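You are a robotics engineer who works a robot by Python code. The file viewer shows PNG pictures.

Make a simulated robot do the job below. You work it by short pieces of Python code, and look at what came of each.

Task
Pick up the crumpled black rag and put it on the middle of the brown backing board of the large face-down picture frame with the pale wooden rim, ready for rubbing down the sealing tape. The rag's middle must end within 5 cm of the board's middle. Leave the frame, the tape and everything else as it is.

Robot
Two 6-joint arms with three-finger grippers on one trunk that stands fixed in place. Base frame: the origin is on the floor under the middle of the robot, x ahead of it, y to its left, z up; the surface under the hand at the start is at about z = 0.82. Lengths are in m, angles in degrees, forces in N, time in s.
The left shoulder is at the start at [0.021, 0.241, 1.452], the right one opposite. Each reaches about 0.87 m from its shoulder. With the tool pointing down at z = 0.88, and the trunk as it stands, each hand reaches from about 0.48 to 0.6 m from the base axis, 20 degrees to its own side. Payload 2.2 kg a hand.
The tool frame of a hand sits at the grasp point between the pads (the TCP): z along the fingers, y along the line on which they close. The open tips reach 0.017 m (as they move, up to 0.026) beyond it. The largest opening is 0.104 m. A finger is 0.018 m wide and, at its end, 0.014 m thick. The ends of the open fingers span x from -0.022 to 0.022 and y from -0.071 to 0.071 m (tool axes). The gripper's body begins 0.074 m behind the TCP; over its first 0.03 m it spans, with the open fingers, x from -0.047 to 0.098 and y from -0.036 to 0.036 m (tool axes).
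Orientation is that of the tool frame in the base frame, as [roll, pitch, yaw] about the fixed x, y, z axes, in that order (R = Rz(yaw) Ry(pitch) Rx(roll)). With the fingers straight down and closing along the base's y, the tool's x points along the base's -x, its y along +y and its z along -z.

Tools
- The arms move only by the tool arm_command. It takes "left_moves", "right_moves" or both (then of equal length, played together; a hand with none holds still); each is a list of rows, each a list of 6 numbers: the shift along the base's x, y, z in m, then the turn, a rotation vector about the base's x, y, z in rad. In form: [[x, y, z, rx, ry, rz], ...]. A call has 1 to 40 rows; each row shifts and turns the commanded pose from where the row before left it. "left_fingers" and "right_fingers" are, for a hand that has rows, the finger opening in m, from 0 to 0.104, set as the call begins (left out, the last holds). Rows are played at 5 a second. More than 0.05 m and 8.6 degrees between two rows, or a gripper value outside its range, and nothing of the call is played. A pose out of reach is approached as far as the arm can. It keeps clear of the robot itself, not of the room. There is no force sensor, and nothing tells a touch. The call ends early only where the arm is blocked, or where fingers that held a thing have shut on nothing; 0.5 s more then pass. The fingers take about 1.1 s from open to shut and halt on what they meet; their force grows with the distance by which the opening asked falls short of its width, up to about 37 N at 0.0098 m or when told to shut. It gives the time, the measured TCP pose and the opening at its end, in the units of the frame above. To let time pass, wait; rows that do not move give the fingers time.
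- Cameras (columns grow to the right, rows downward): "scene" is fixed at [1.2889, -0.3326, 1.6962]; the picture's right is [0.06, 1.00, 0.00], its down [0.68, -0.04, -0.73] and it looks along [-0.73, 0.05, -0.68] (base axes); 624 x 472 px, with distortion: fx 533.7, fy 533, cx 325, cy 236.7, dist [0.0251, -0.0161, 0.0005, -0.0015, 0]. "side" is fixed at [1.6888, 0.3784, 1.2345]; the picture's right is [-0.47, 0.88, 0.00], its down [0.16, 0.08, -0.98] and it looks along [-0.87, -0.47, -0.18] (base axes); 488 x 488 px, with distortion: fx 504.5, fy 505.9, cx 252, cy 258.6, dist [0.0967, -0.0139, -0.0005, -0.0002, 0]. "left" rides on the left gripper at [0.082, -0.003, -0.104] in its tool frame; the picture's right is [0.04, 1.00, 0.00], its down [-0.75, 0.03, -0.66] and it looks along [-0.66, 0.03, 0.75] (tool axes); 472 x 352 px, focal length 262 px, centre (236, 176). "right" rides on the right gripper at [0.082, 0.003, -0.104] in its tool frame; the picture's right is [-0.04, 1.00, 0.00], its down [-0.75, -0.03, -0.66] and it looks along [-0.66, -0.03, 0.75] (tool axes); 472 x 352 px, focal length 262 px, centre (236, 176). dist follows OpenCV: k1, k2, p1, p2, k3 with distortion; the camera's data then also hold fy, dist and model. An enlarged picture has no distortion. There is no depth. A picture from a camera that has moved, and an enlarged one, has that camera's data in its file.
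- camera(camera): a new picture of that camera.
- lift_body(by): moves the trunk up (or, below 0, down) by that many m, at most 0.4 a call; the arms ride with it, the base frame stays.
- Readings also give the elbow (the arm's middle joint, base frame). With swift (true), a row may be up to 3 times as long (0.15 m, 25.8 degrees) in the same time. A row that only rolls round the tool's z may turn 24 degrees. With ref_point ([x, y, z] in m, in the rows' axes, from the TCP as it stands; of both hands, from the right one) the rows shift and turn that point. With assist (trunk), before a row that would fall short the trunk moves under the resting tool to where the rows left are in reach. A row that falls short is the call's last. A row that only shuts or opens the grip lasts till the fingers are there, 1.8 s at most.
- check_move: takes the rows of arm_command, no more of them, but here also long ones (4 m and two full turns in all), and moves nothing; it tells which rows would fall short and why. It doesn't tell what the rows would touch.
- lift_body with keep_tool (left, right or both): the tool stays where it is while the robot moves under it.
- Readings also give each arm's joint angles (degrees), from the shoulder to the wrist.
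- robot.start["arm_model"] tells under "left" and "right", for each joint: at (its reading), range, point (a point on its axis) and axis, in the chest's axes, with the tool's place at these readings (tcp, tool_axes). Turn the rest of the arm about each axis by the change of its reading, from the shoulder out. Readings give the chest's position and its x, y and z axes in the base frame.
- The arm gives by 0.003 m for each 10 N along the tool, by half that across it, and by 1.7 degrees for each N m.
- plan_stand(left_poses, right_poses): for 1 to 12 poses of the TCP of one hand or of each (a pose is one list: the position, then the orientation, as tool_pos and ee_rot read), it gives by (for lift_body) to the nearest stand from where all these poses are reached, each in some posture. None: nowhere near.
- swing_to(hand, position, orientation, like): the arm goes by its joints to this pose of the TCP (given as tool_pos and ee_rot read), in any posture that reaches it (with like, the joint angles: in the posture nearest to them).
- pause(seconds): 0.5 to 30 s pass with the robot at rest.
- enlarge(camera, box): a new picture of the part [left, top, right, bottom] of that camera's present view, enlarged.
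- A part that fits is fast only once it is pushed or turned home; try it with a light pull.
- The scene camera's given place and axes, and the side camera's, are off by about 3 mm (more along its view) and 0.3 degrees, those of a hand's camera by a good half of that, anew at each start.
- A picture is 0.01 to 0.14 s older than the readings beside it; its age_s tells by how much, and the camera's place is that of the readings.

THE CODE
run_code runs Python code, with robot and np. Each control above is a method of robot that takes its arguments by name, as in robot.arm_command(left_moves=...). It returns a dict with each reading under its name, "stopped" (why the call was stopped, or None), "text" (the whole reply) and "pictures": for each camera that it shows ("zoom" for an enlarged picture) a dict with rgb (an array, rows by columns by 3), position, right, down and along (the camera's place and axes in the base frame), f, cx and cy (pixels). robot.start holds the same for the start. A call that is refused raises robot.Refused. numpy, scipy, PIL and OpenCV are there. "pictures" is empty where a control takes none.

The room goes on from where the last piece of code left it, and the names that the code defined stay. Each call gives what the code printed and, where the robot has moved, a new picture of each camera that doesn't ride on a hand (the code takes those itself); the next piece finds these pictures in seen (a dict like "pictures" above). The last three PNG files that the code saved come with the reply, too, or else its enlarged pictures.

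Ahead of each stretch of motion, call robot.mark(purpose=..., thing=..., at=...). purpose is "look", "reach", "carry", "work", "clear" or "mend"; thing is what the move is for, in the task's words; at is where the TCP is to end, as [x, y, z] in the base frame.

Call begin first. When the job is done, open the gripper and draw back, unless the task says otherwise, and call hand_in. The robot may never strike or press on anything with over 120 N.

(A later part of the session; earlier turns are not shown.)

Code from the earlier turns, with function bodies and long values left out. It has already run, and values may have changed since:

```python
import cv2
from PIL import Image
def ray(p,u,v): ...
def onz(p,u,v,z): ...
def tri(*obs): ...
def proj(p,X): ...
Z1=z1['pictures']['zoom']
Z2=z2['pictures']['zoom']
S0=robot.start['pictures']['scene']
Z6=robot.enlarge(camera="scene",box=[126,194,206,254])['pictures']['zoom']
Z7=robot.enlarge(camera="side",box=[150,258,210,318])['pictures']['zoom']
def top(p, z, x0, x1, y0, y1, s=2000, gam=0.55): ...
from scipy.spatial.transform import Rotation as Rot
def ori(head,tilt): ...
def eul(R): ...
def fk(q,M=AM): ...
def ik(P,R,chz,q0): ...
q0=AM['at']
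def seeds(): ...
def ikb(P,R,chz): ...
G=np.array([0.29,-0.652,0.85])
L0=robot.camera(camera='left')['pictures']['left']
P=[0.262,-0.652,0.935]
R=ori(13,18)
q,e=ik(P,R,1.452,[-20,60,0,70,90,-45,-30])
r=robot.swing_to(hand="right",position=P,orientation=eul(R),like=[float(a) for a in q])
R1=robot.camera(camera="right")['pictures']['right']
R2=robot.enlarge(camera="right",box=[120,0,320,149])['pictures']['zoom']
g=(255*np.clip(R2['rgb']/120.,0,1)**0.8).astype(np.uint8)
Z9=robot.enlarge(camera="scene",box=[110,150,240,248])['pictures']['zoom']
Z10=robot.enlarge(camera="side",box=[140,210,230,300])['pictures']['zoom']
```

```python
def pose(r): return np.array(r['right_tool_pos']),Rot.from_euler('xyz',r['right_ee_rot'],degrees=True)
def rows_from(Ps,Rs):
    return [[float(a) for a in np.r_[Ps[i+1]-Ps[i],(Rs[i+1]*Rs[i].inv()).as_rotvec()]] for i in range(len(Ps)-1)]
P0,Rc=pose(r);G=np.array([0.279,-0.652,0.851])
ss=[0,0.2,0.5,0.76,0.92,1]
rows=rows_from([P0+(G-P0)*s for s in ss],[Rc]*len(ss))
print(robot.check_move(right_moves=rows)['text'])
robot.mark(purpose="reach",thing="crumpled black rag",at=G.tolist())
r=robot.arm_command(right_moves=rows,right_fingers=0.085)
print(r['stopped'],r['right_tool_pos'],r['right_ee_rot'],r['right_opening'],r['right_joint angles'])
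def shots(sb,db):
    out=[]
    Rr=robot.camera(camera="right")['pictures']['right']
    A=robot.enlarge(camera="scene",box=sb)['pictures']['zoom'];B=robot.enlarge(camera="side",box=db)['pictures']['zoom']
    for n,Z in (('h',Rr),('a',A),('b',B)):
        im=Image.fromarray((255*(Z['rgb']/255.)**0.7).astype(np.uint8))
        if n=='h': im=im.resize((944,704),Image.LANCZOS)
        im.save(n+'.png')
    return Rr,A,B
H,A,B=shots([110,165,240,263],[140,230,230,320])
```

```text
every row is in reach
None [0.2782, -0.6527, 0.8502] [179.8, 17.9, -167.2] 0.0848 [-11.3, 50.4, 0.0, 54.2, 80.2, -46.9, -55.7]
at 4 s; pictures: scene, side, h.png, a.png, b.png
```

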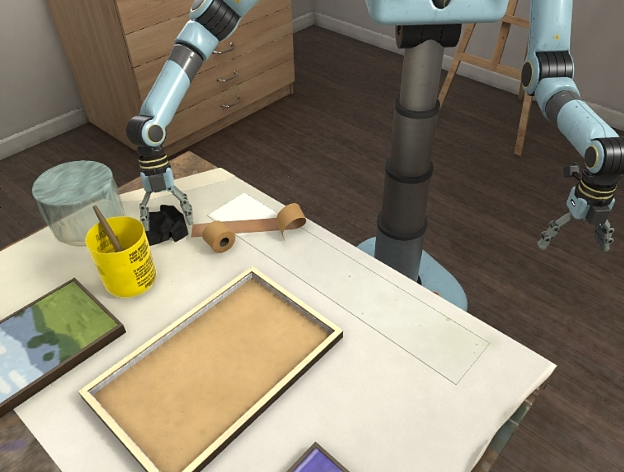

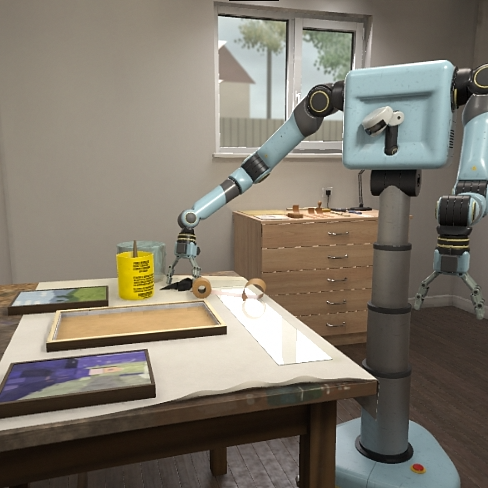

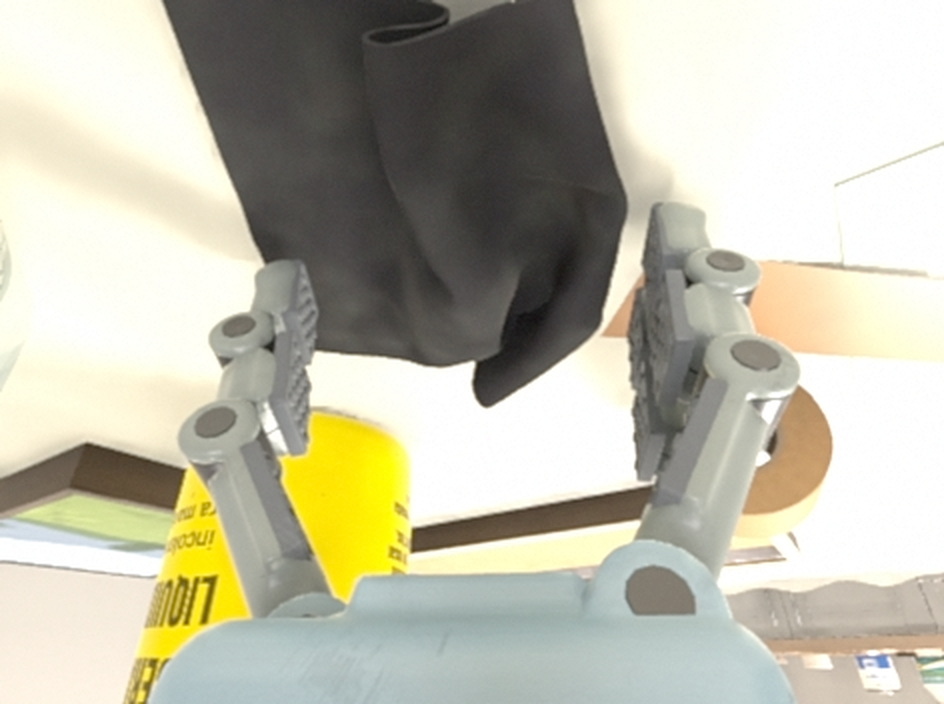

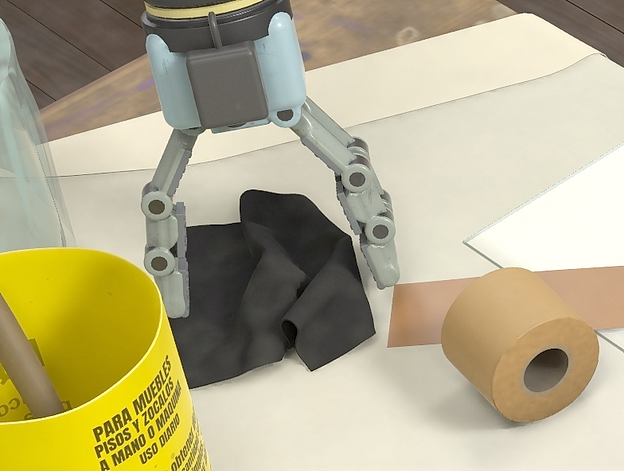

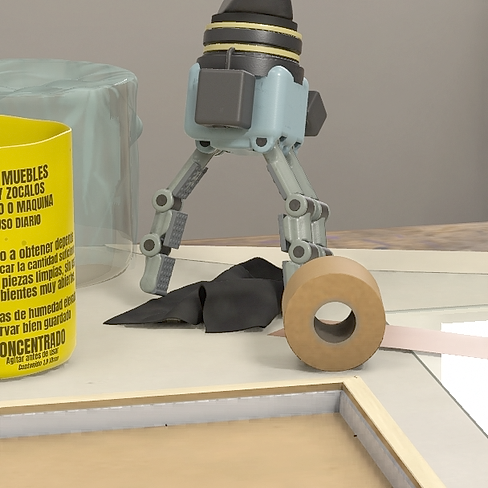

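```python
print('strip',tri((R1,564/2,206/2),(H,603/2,335/2)),tri((Z1,360,298),(H,603/2,335/2)))
print('glass',tri((R1,714/2,61/2),(H,835/2,184/2)),tri((Z1,430,202),(H,835/2,184/2)))
print('fold',tri((R1,474/2,251/2),(H,487/2,406/2)))
print('rear fold',tri((A,246,191),(H,366/2,38/2)))
print('left tip',tri((A,184,317),(B,160,295)))
print('right rear',tri((R1,563/2,66/2),(H,626/2,198/2)))
```

```text
strip (array([ 0.3192, -0.5968,  0.8216]), [0.0015, 0.0015]) (array([ 0.3277, -0.5936,  0.8163]), [0.0003, 0.0003])
glass (array([ 0.2458, -0.5638,  0.8179]), [0.0015, 0.0015]) (array([ 0.2487, -0.5628,  0.8161]), [0.0005, 0.0005])
fold (array([ 0.3254, -0.6393,  0.8503]), [0.0013, 0.0013])
rear fold (array([ 0.2216, -0.6798,  0.8347]), [0.0032, 0.0032])
left tip (array([ 0.3078, -0.6928,  0.8282]), [0.0037, 0.0037])
right rear (array([ 0.251 , -0.6215,  0.8291]), [0.0011, 0.0011])
at 4 s; pictures: none, as the robot has not moved
```

```python
r=robot.arm_command(right_moves=[[0]*6],right_fingers=0.0)
print(r['stopped'],r['right_tool_pos'],r['right_ee_rot'],r['right_opening'],r['right_joint angles'])
H1,A1,B1=shots([110,165,240,263],[140,230,230,320])
```

```text
None [0.2794, -0.6521, 0.8513] [180.0, 17.8, -167.2] 0.0043 [-11.8, 50.6, 0.0, 54.9, 79.8, -46.6, -54.8]
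at 6 s; pictures: scene, side, h.png, a.png, b.png
```

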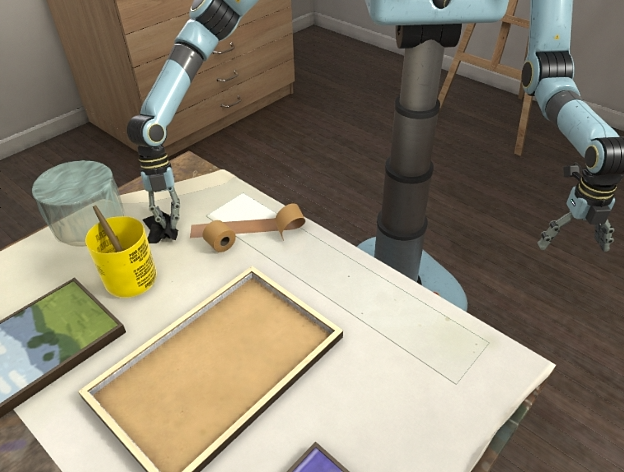

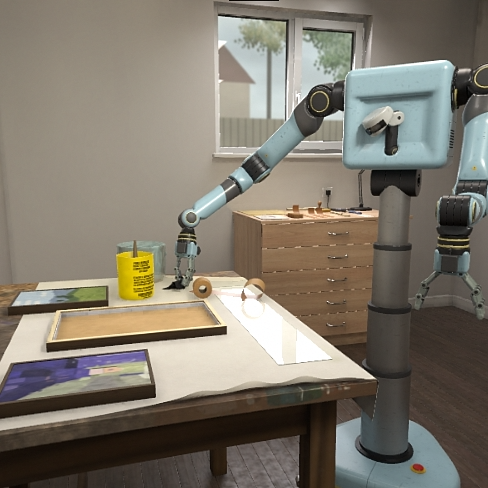

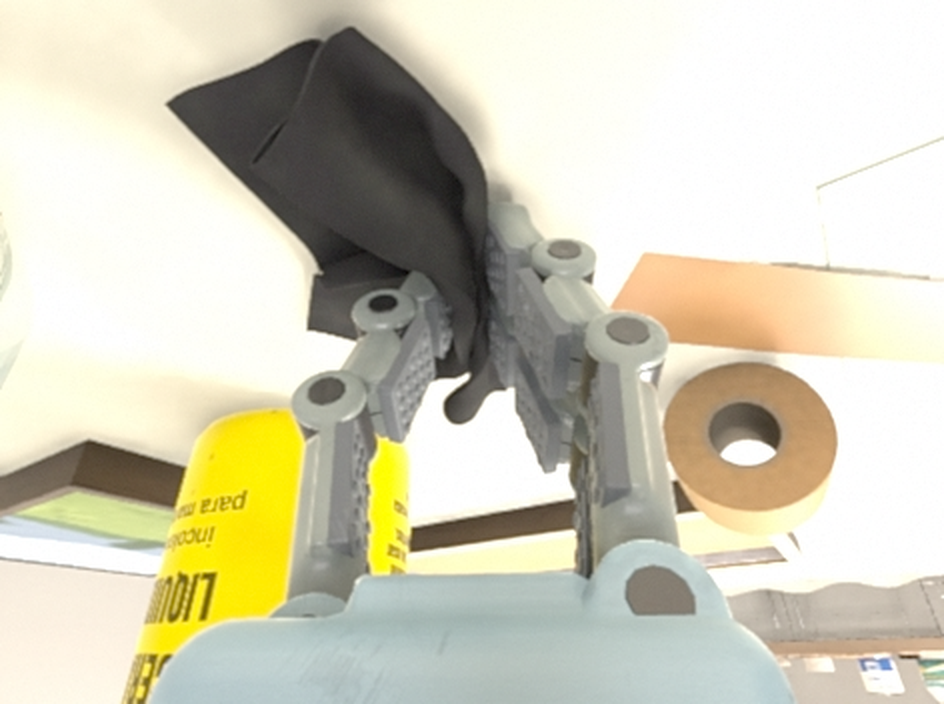

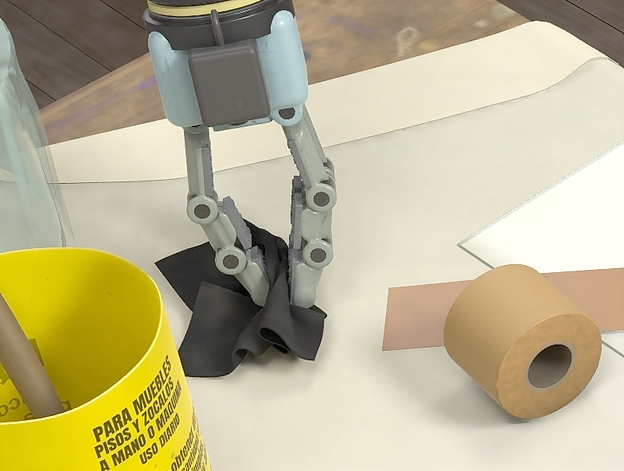

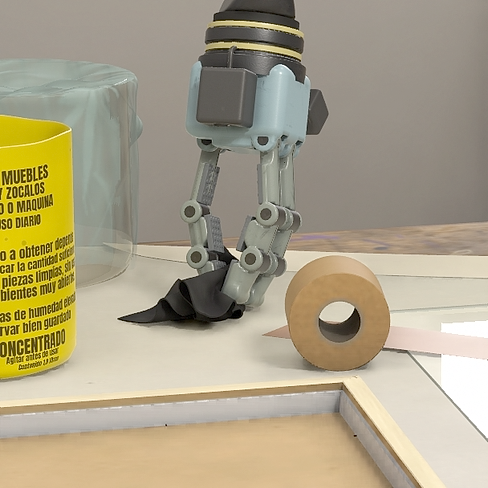

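```python
from scipy.interpolate import PchipInterpolator
P0,Rc=pose(r)
way=np.array([[*P0,13,18],[0.282,-0.651,0.90,13,18],[0.295,-0.64,0.955,10,18],[0.34,-0.60,1.015,3,19],[0.44,-0.55,1.08,-8,21],[0.56,-0.515,1.135,-16,24],[0.685,-0.492,1.17,-20,25]])
d=np.r_[0,np.cumsum(np.linalg.norm(np.diff(way[:,:3],axis=0),axis=1))]
sp=PchipInterpolator(d,way)
q=np.array(r['right_joint angles'])
for s in np.linspace(0,d[-1],19):
    w=sp(s);q,e=ik(w[:3],ori(w[3],w[4]),1.452,q);print(w.round(3),q.round(0),round(e,4))
for dz in (-0.24,-0.26):
    print(dz,ik([0.69,-0.492,0.862],ori(-20,25),1.452+dz,q))
ss=[0,0.012,0.04,0.075,d[2]]
W=[sp(s) for s in ss]
rows=rows_from([w[:3] for w in W],[ori(w[3],w[4]) for w in W])
c=robot.check_move(right_moves=rows)['text'];print(c)
if 'every row' in c:
    robot.mark(purpose="carry",thing="crumpled black rag",at=[0.69,-0.492,0.862])
    r=robot.arm_command(right_moves=rows)
    print(r['stopped'],r['right_tool_pos'],r['right_ee_rot'],r['right_opening'],r['right_joint angles'])
    H2,A2,B2=shots([110,165,240,263],[140,215,230,305])
```

```text
[ 0.279 -0.652  0.851 13.    18.   ] [-11.  50.   0.  54.  80. -47. -56.] 0.0
[ 0.281 -0.652  0.884 13.    18.   ] [-18.  56.   0.  63.  82. -46. -49.] 0.0
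[ 0.284 -0.649  0.917 12.607 18.   ] [-24.  62.   0.  70.  86. -44. -42.] 0.0
[ 0.293 -0.642  0.948 10.543 18.   ] [-30.  69.   0.  78.  89. -40. -32.] 0.0
[ 0.305 -0.631  0.974  8.226 18.135] [-37.  77.   0.  84.  91. -35. -23.] 0.0
[ 0.323 -0.614  0.998  5.417 18.584] [-47.  90.   0.  89.  96. -25. -11.] 0.0001
[ 0.343 -0.598  1.018  2.578 19.067] [-42.  90.   0.  92.  87. -29.   1.] 0.0023
[ 0.366 -0.584  1.036 -0.303 19.521] [-44.  96.   0.  95.  85. -27.  12.] 0.0
[ 0.391 -0.571  1.053 -3.243 20.011] [-48. 106.   0.  96.  86. -21.  23.] 0.0
[ 0.418 -0.559  1.068 -6.029 20.542] [-51. 114.   0.  96.  88. -18.  32.] 0.0
[ 0.445 -0.548  1.083 -8.456 21.125] [-53. 121.   0.  95.  91. -16.  37.] 0.0
[  0.473  -0.538   1.097 -10.671  21.873] [-54. 127.   0.  94.  98. -14.  39.] 0.0
[  0.502  -0.53    1.111 -12.731  22.713] [-56. 133.   0.  91. 107. -13.  37.] 0.0
[  0.531  -0.522   1.124 -14.549  23.48 ] [-57. 138.   0.  87. 119. -13.  31.] 0.0
[  0.561  -0.515   1.135 -16.037  24.01 ] [-59. 143.   0.  83. 134. -14.  22.] 0.0
[  0.591  -0.508   1.145 -17.288  24.369] [-62. 147.   0.  77. 148. -16.  14.] 0.0014
[  0.622  -0.502   1.155 -18.401  24.681] [-62. 147.   0.  73. 163. -16.  -0.] 0.021
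[  0.653  -0.497   1.163 -19.322  24.905] [-61. 147.   0.  73. 164. -14.  -1.] 0.0431
[  0.685  -0.492   1.17  -20.     25.   ] [-61. 147.   0.  73. 164. -11.  -0.] 0.0676
-0.24 (array([-66.        , 147.        ,   0.        ,  74.30001584,
       164.        ,  -3.96560792,   0.36905931]), np.float64(0.08846818618034269))
-0.26 (array([-65.34332536, 147.        ,   0.        ,  73.27529101,
       164.        ,  -5.39915169,   0.24782145]), np.float64(0.08236174830668858))
every row is in reach
None [0.296, -0.6397, 0.9562] [180.0, 17.9, -170.1] 0.0043 [-33.4, 72.5, 0.0, 79.6, 90.6, -37.9, -30.1]
at 8 s; pictures: scene, side, h.png, a.png, b.png
```

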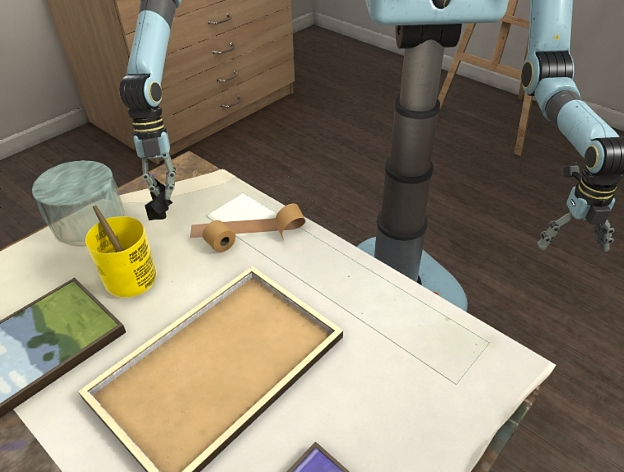

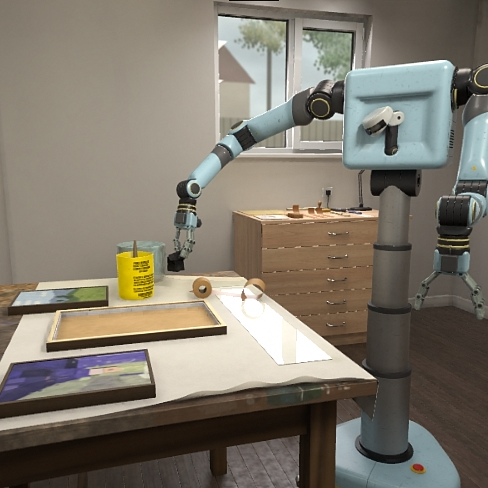

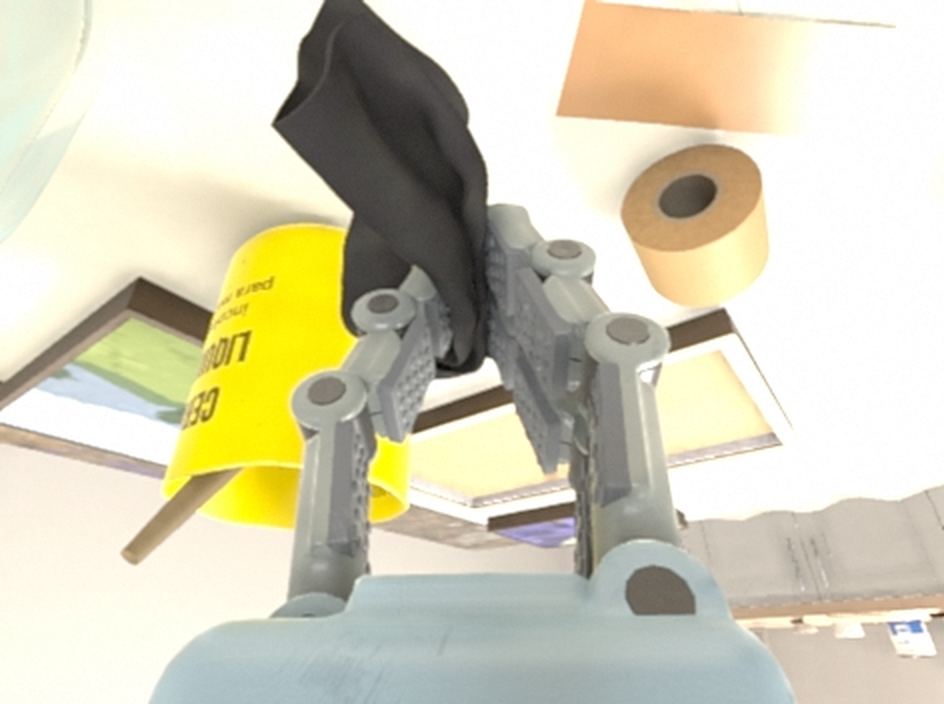

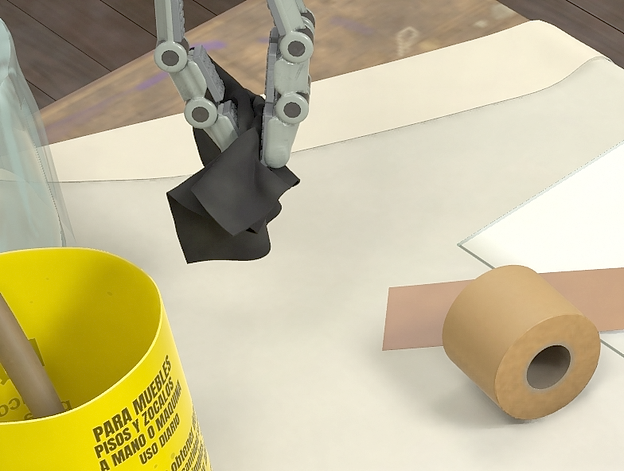

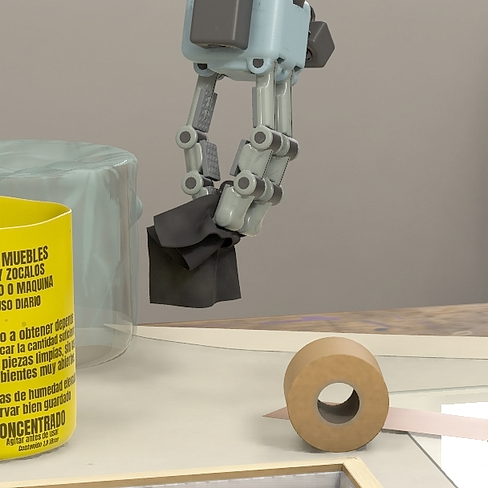

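```python
P0,Rc=pose(r)
print('bottom corner',tri((A2,187,263),(B2,150,303)),'rear',tri((A2,200,46),(H2,275/2,123/2)),'mid',tri((A2,228,170),(B2,197,250)))
way=np.array([[*P0,10,18],[0.34,-0.593,0.982,3,19],[0.44,-0.54,1.02,-8,21],[0.56,-0.507,1.085,-16,24],[0.695,-0.487,1.17,-20,25]])
d=np.r_[0,np.cumsum(np.linalg.norm(np.diff(way[:,:3],axis=0),axis=1))]
sp=PchipInterpolator(d,way)
st=np.array([0.4,0.75]+[1]*10+[0.75,0.4]);ss=np.r_[0,np.cumsum(st)]/st.sum()*d[-1]
W=[sp(s) for s in ss]
q=np.array(r['right_joint angles'])
for w in W:
    q,e=ik(w[:3],ori(w[3],w[4]),1.452,q);print(w.round(3),q.round(0),round(e,4))
for dz in (-0.24,-0.26):
    print(dz,ik([0.695,-0.487,0.864],ori(-20,25),1.452+dz,q))
rows=rows_from([w[:3] for w in W],[ori(w[3],w[4]) for w in W])
print(max(np.linalg.norm(x[:3]) for x in rows),robot.check_move(right_moves=rows)['text'])
```

```text
bottom corner (array([ 0.334 , -0.676 ,  0.8838]), [0.0013, 0.0013]) rear (array([ 0.2449, -0.6774,  0.9472]), [0.0053, 0.0053]) mid (array([ 0.3076, -0.6555,  0.9164]), [0.0011, 0.0011])
[ 0.296 -0.64   0.956 10.    18.   ] [-32.  72.   0.  79.  89. -39. -30.] 0.0
[ 0.305 -0.628  0.962  8.344 18.22 ] [-32.  72.   0.  82.  86. -39. -23.] 0.0
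[ 0.324 -0.607  0.974  5.303 18.648] [-31.  72.   0.  87.  78. -40. -12.] 0.0
[ 0.352 -0.584  0.987  1.385 19.255] [-24.  69.   0.  91.  69. -47.  -1.] 0.0
[ 0.385 -0.565  1.    -2.557 19.894] [-15.  62.   0.  92.  60. -56.   5.] 0.0
[ 0.42  -0.548  1.012 -6.191 20.575] [ -5.  55.   0.  92.  52. -65.   8.] 0.0
[ 0.454 -0.535  1.026 -9.157 21.339] [  3.  49.   0.  90.  45. -72.  10.] 0.0
[  0.488  -0.524   1.044 -11.788  22.307] [ 10.  44.   0.  88.  40. -77.  10.] 0.0
[  0.522  -0.515   1.063 -14.068  23.27 ] [ 18.  39.   0.  85.  34. -81.  10.] 0.0
[  0.556  -0.508   1.083 -15.84   23.953] [ 25.  35.   0.  80.  29. -83.  10.] 0.0
[  0.59   -0.501   1.103 -17.2    24.334] [ 32.  31.   0.  74.  24. -85.   8.] 0.0
[  0.623  -0.496   1.123 -18.405  24.659] [ 40.  27.   0.  67.  19. -85.   7.] 0.0
[  0.657  -0.491   1.145 -19.356  24.894] [ 48.  24.   0.  58.  14. -83.   6.] 0.0
[  0.682  -0.488   1.161 -19.84   24.986] [ 55.  22.   0.  49.  11. -81.   5.] 0.0
[  0.695  -0.487   1.17  -20.     25.   ] [ 59.  21.   0.  43.   9. -79.   4.] 0.0
-0.24 (array([ 57.58858411,  20.27478706,   0.        ,  34.53197691,
         9.18877766, -68.75675863,   3.61428495]), np.float64(2.6551246943929376e-12))
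-0.26 (array([ 57.59967095,  20.62148075,   0.        ,  38.04855143,
         9.28914857, -72.28317732,   3.92006044]), np.float64(3.258974514585873e-09))
0.040483759687133976 every row is in reach
at 8 s; pictures: scene, side
```

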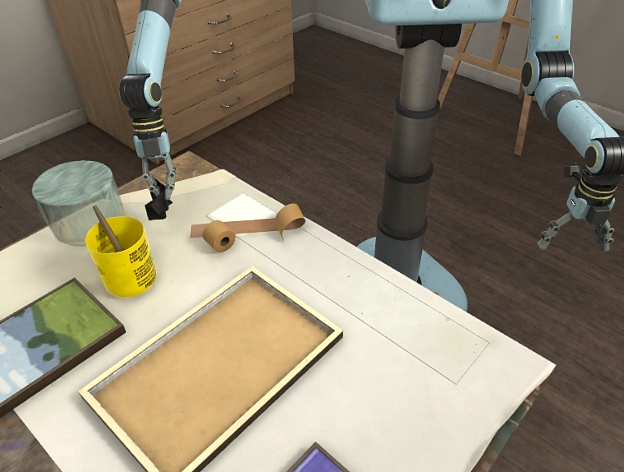

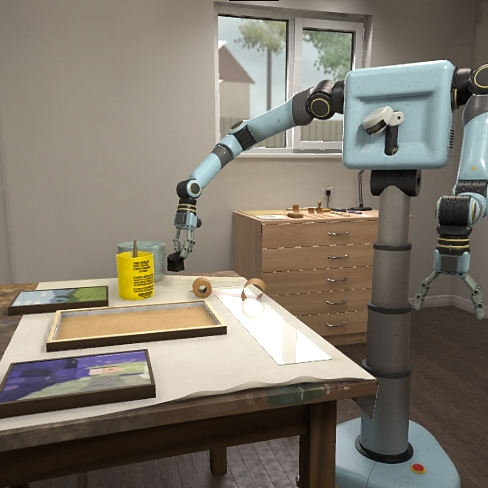

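```python
way=np.array([[*P0,10,18],[0.34,-0.593,0.984,3,19],[0.44,-0.538,1.02,-8,21],[0.56,-0.502,1.072,-16,24],[0.695,-0.479,1.145,-20,25]])
d=np.r_[0,np.cumsum(np.linalg.norm(np.diff(way[:,:3],axis=0),axis=1))]
sp=PchipInterpolator(d,way)
ss=np.r_[0,np.cumsum(st)]/st.sum()*d[-1]
W=[sp(s) for s in ss]
rows=rows_from([w[:3] for w in W],[ori(w[3],w[4]) for w in W])
print(ik([0.695,-0.479,0.866],ori(-20,25),1.452-0.22,q))
c=robot.check_move(right_moves=rows)['text'];print(c)
if 'every row' in c:
    robot.mark(purpose="carry",thing="crumpled black rag",at=[0.695,-0.479,0.867])
    r=robot.arm_command(right_moves=rows)
    print(r['stopped'],r['right_tool_pos'],r['right_ee_rot'],r['right_opening'],r['right_joint angles'])
    if r['stopped'] is None and np.linalg.norm(pose(r)[0]-way[-1,:3])<0.01 and r['right_opening']>0.002:
        r=robot.lift_body(by=-0.22)
        print(r['text'])
    H3,A3,B3=shots([60,230,380,472],[40,200,240,400])
```

```text
(array([ 56.92479949,  19.34556143,   0.        ,  32.82779541,
         8.64290262, -66.3170085 ,   4.18360833]), np.float64(4.3584673231359085e-11))
every row is in reach
None [0.6932, -0.4815, 1.1459] [179.9, 24.7, 160.1] 0.0043 [56.6, 20.8, 0.0, 44.4, 9.7, -77.6, 4.8]
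time_s: 14.9
left_tool_pos: [0.5014, 0.2418, 0.7087]
left_ee_rot: [179.9, 0.0, 180.0]
left_opening: 0.1041
left_joint angles: [23.6, 0.0, 0.0, 74.6, -0.1, -95.6, 0.0]
left_elbow: [0.1827, 0.2402, 0.9184]
right_tool_pos: [0.6941, -0.4799, 0.9247]
right_ee_rot: [-180.0, 24.7, 160.1]
right_opening: 0.0043
right_joint angles: [56.2, 21.4, 0.0, 49.5, 10.7, -79.9, 5.5]
right_elbow: [0.3059, -0.367, 1.0648]
trunk travel left (down, up): [-0.423, 0.318]
chest position: [0.0118, 0.0003, 1.2313]
chest axes: [[0.999, 0.0, -0.0453], [0.0, 1.0, 0.0], [0.0453, 0.0, 0.999]]
at 15 s; pictures: scene, side, h.png, a.png, b.png
```

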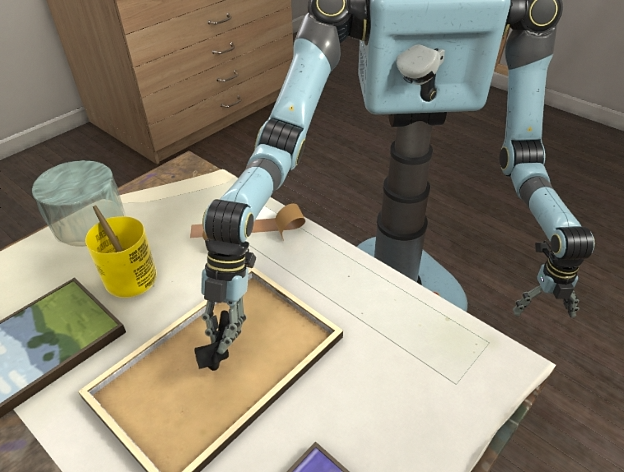

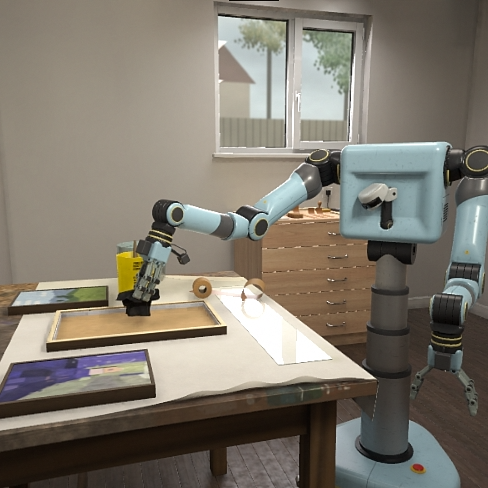

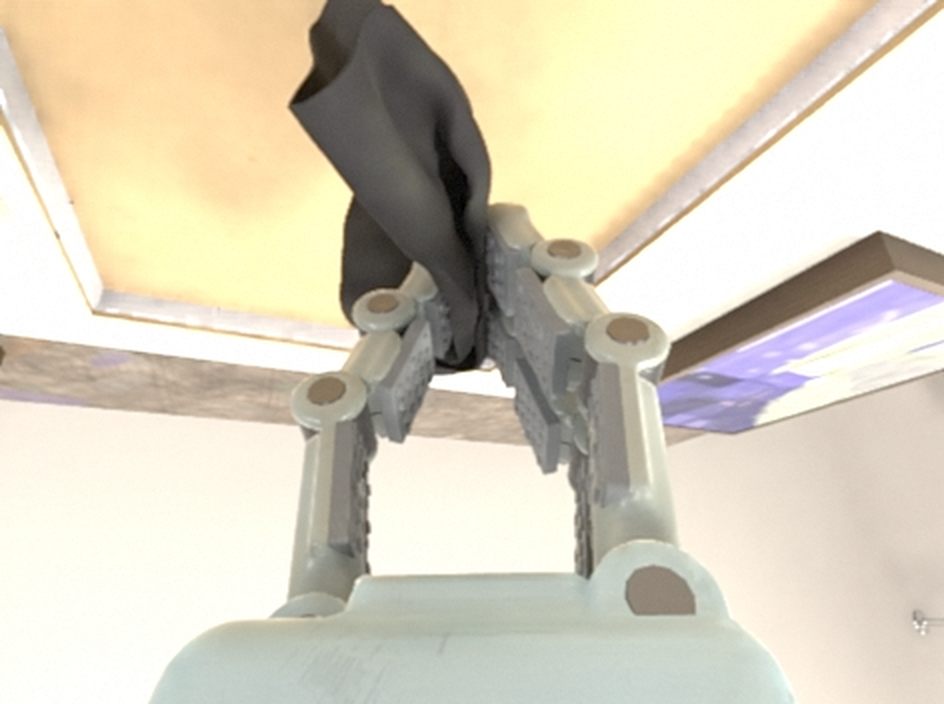

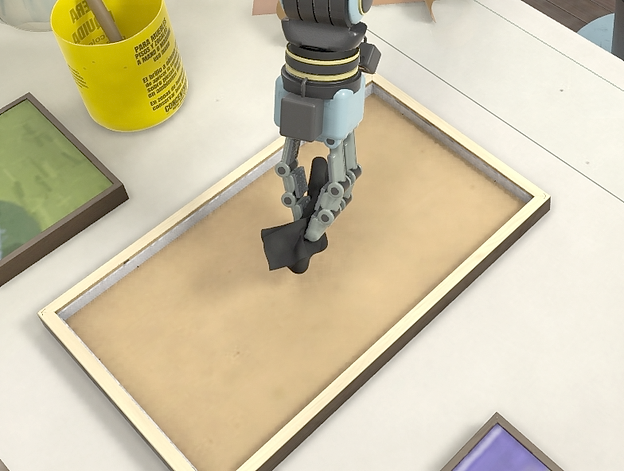

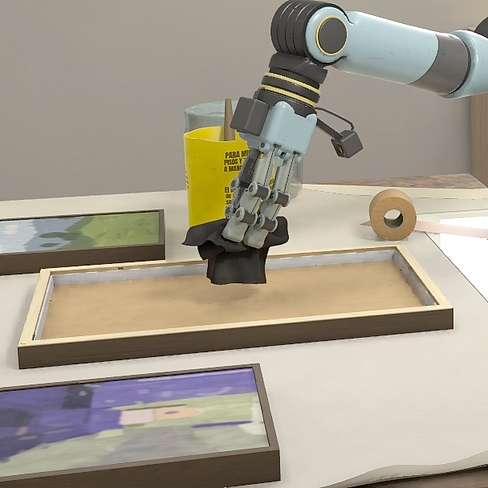

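```python
m,_=tri((A3,302,228),(B3,238,247));print('rag mid',m,_)
print('board corner',tri((A3,66,322),(B3,54,286)),tri((A3,66,322),(H3,103/2,289/2)))
P0,Rc=pose(r)
T=np.array([0.693,-0.481,0.866])
ss=[0,0.25,0.6,0.87,1]
rows=rows_from([P0+(T-P0)*s for s in ss],[Rc]*len(ss))
c=robot.check_move(right_moves=rows)['text'];print(c)
if 'every row' in c and np.hypot(m[0]-0.698,m[1]+0.496)<0.02:
    robot.mark(purpose="carry",thing="crumpled black rag",at=T.tolist())
    r=robot.arm_command(right_moves=rows)
    print(r['stopped'],r['right_tool_pos'],r['right_ee_rot'],r['right_opening'],r['right_joint angles'])
    H4,A4,B4=shots([130,290,300,419],[85,255,195,365])
```

```text
rag mid [ 0.6999 -0.4913  0.8875] [0.0037, 0.0037]
board corner (array([ 0.75  , -0.7146,  0.827 ]), [0.0011, 0.0011]) (array([ 0.746 , -0.7197,  0.8246]), [0.004, 0.004])
every row is in reach
None [0.693, -0.4815, 0.8649] [-180.0, 24.7, 160.1] 0.0043 [54.6, 20.6, 0.0, 41.9, 10.7, -70.9, 4.8]
at 17 s; pictures: scene, side, h.png, a.png, b.png
```

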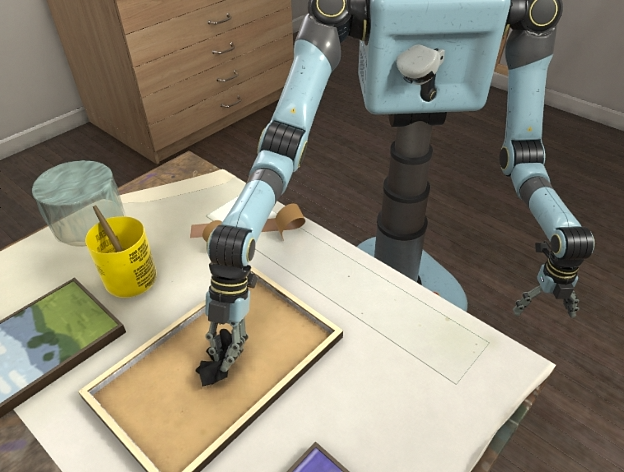

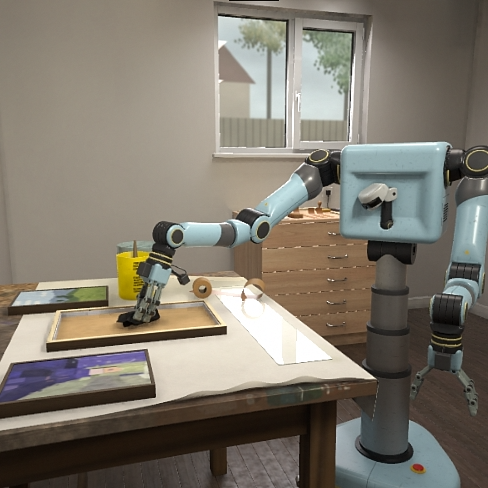

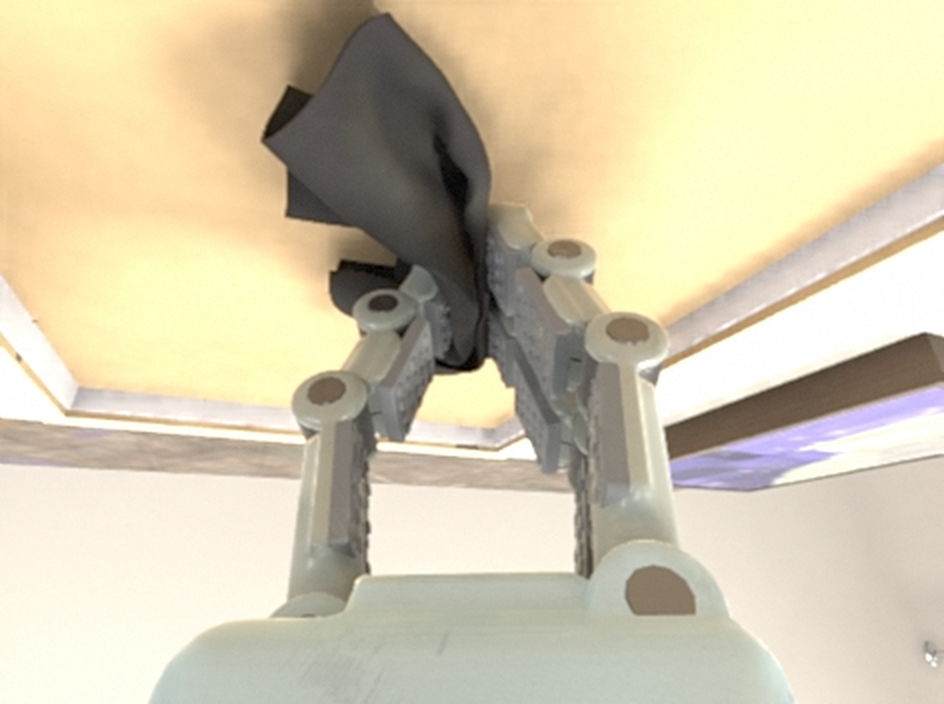

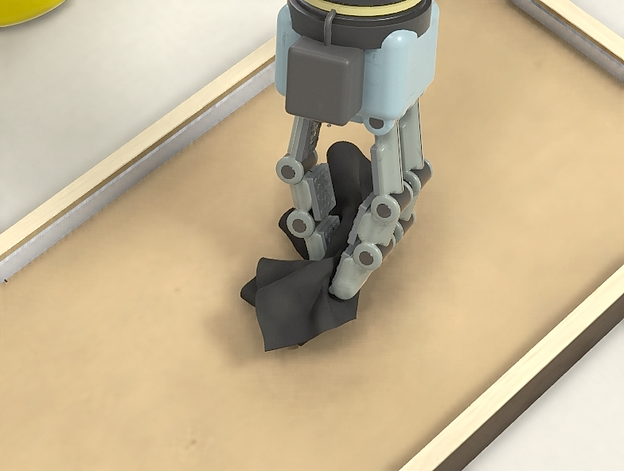

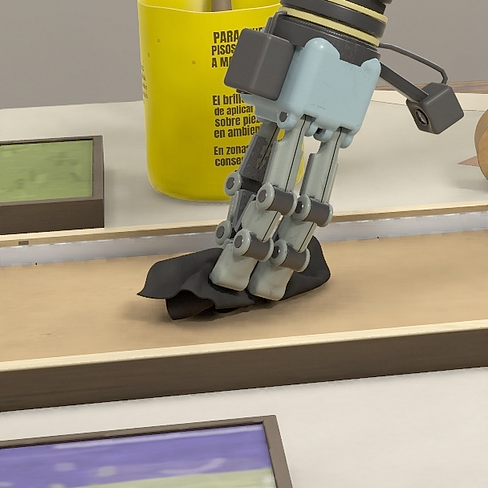

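```python
P0,Rc=pose(r)
T=P0+np.array([-0.05,0.018,0.15])
ss=[0,0.08,0.26,0.52,0.77,0.93,1]
rows=rows_from([P0+(T-P0)*np.array([s**1.5,s**1.5,s]) for s in ss],[Rc]*len(ss))
c=robot.check_move(right_moves=rows)['text'];print(c)
robot.mark(purpose="clear",thing="crumpled black rag",at=T.tolist())
r=robot.arm_command(right_moves=[[0]*6],right_fingers=0.075)
print(r['stopped'],r['right_opening'])
r=robot.arm_command(right_moves=rows)
print(r['stopped'],r['right_tool_pos'],r['right_ee_rot'],r['right_opening'],r['right_joint angles'])
H5,A5,B5=shots([60,250,360,472],[35,230,245,440])
```

```text
every row is in reach
None 0.0741
None [0.6424, -0.4632, 1.0161] [179.9, 24.9, 160.2] 0.0746 [51.5, 25.0, 0.0, 75.2, 14.8, -100.8, 10.2]
at 19 s; pictures: scene, side, h.png, a.png, b.png
```

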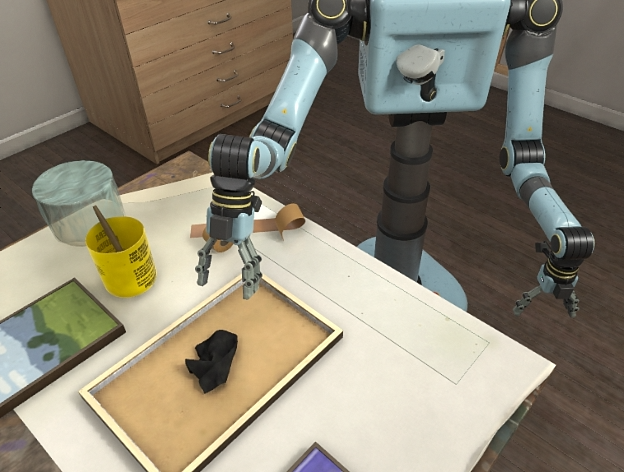

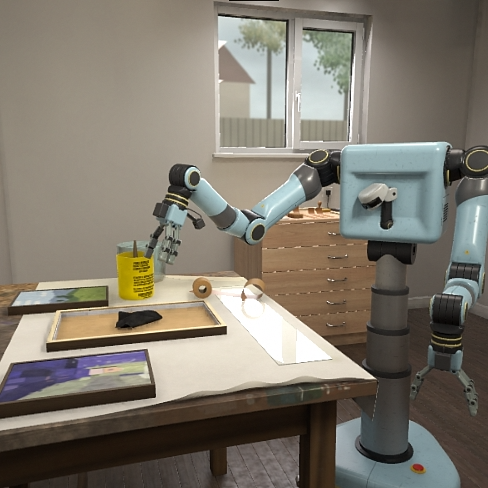

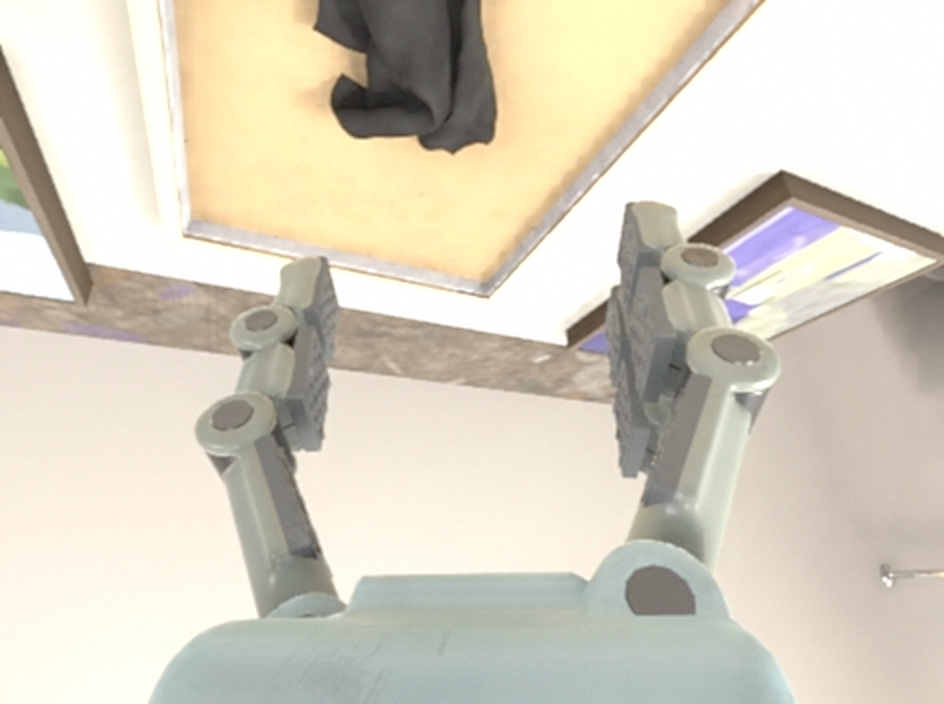

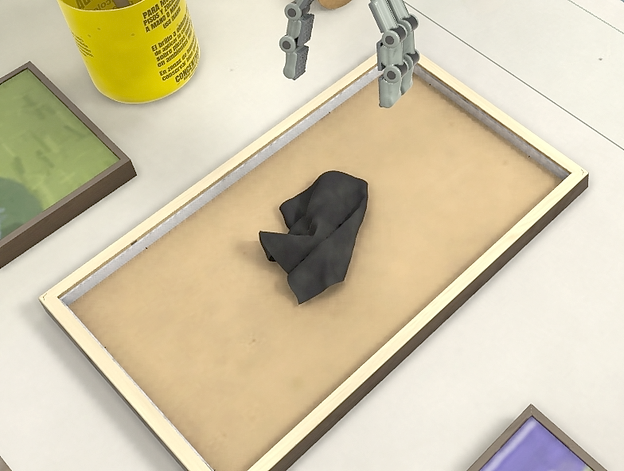

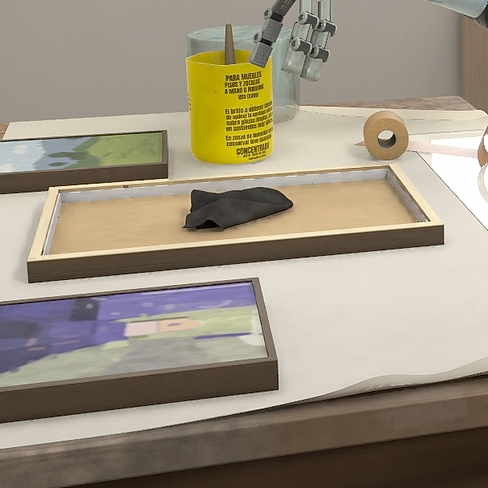

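```python
def cen(Z,b):
    g=Z['rgb'].max(2)[b[1]:b[3],b[0]:b[2]];v,u=np.nonzero(g<65);return u.mean()+b[0],v.mean()+b[1]
a=cen(A5,(250,165,375,310));b=cen(B5,(178,184,298,234))
m,e=tri((A5,*a),(B5,*b));print('rag',m,e,'off',np.hypot(m[0]-0.699,m[1]+0.4957))
print('roll before',tri((A,545,370),(B,335,322))[0],'after',tri((A2,549,366),(B2,339,403))[0])
print('strip',np.linalg.norm(onz(A,387,346,.82)-onz(A2,382,350,.82)),'glass',np.linalg.norm(onz(A,462,241,.82)-onz(A2,457,245,.82)),'paper corner',np.linalg.norm(onz(A,600,53,.82)-onz(A2,605,57,.82)))
N=robot.camera(camera='scene')['pictures']['scene']
Image.fromarray(np.clip(3*np.abs(N['rgb'].astype(int)-S0['rgb']),0,255).astype(np.uint8)).save('diff.png')
```

```text
rag [ 0.694  -0.5037  0.8371] [0.0017, 0.0017] off 0.00943398113205666
roll before [ 0.3825 -0.5056  0.8489] after [ 0.38   -0.5041  0.8488]
strip 0.003524605497846615 glass 0.0038267382638373193 paper corner 0.005041644231264914
at 19 s; pictures: diff.png
```

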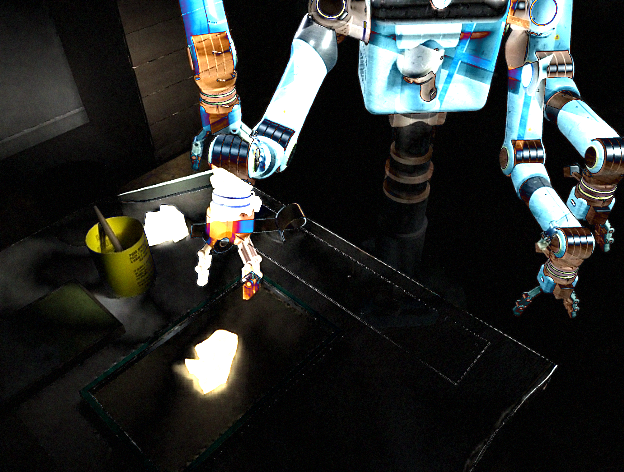

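Request:
hand_in()

```text
Handed in.
```

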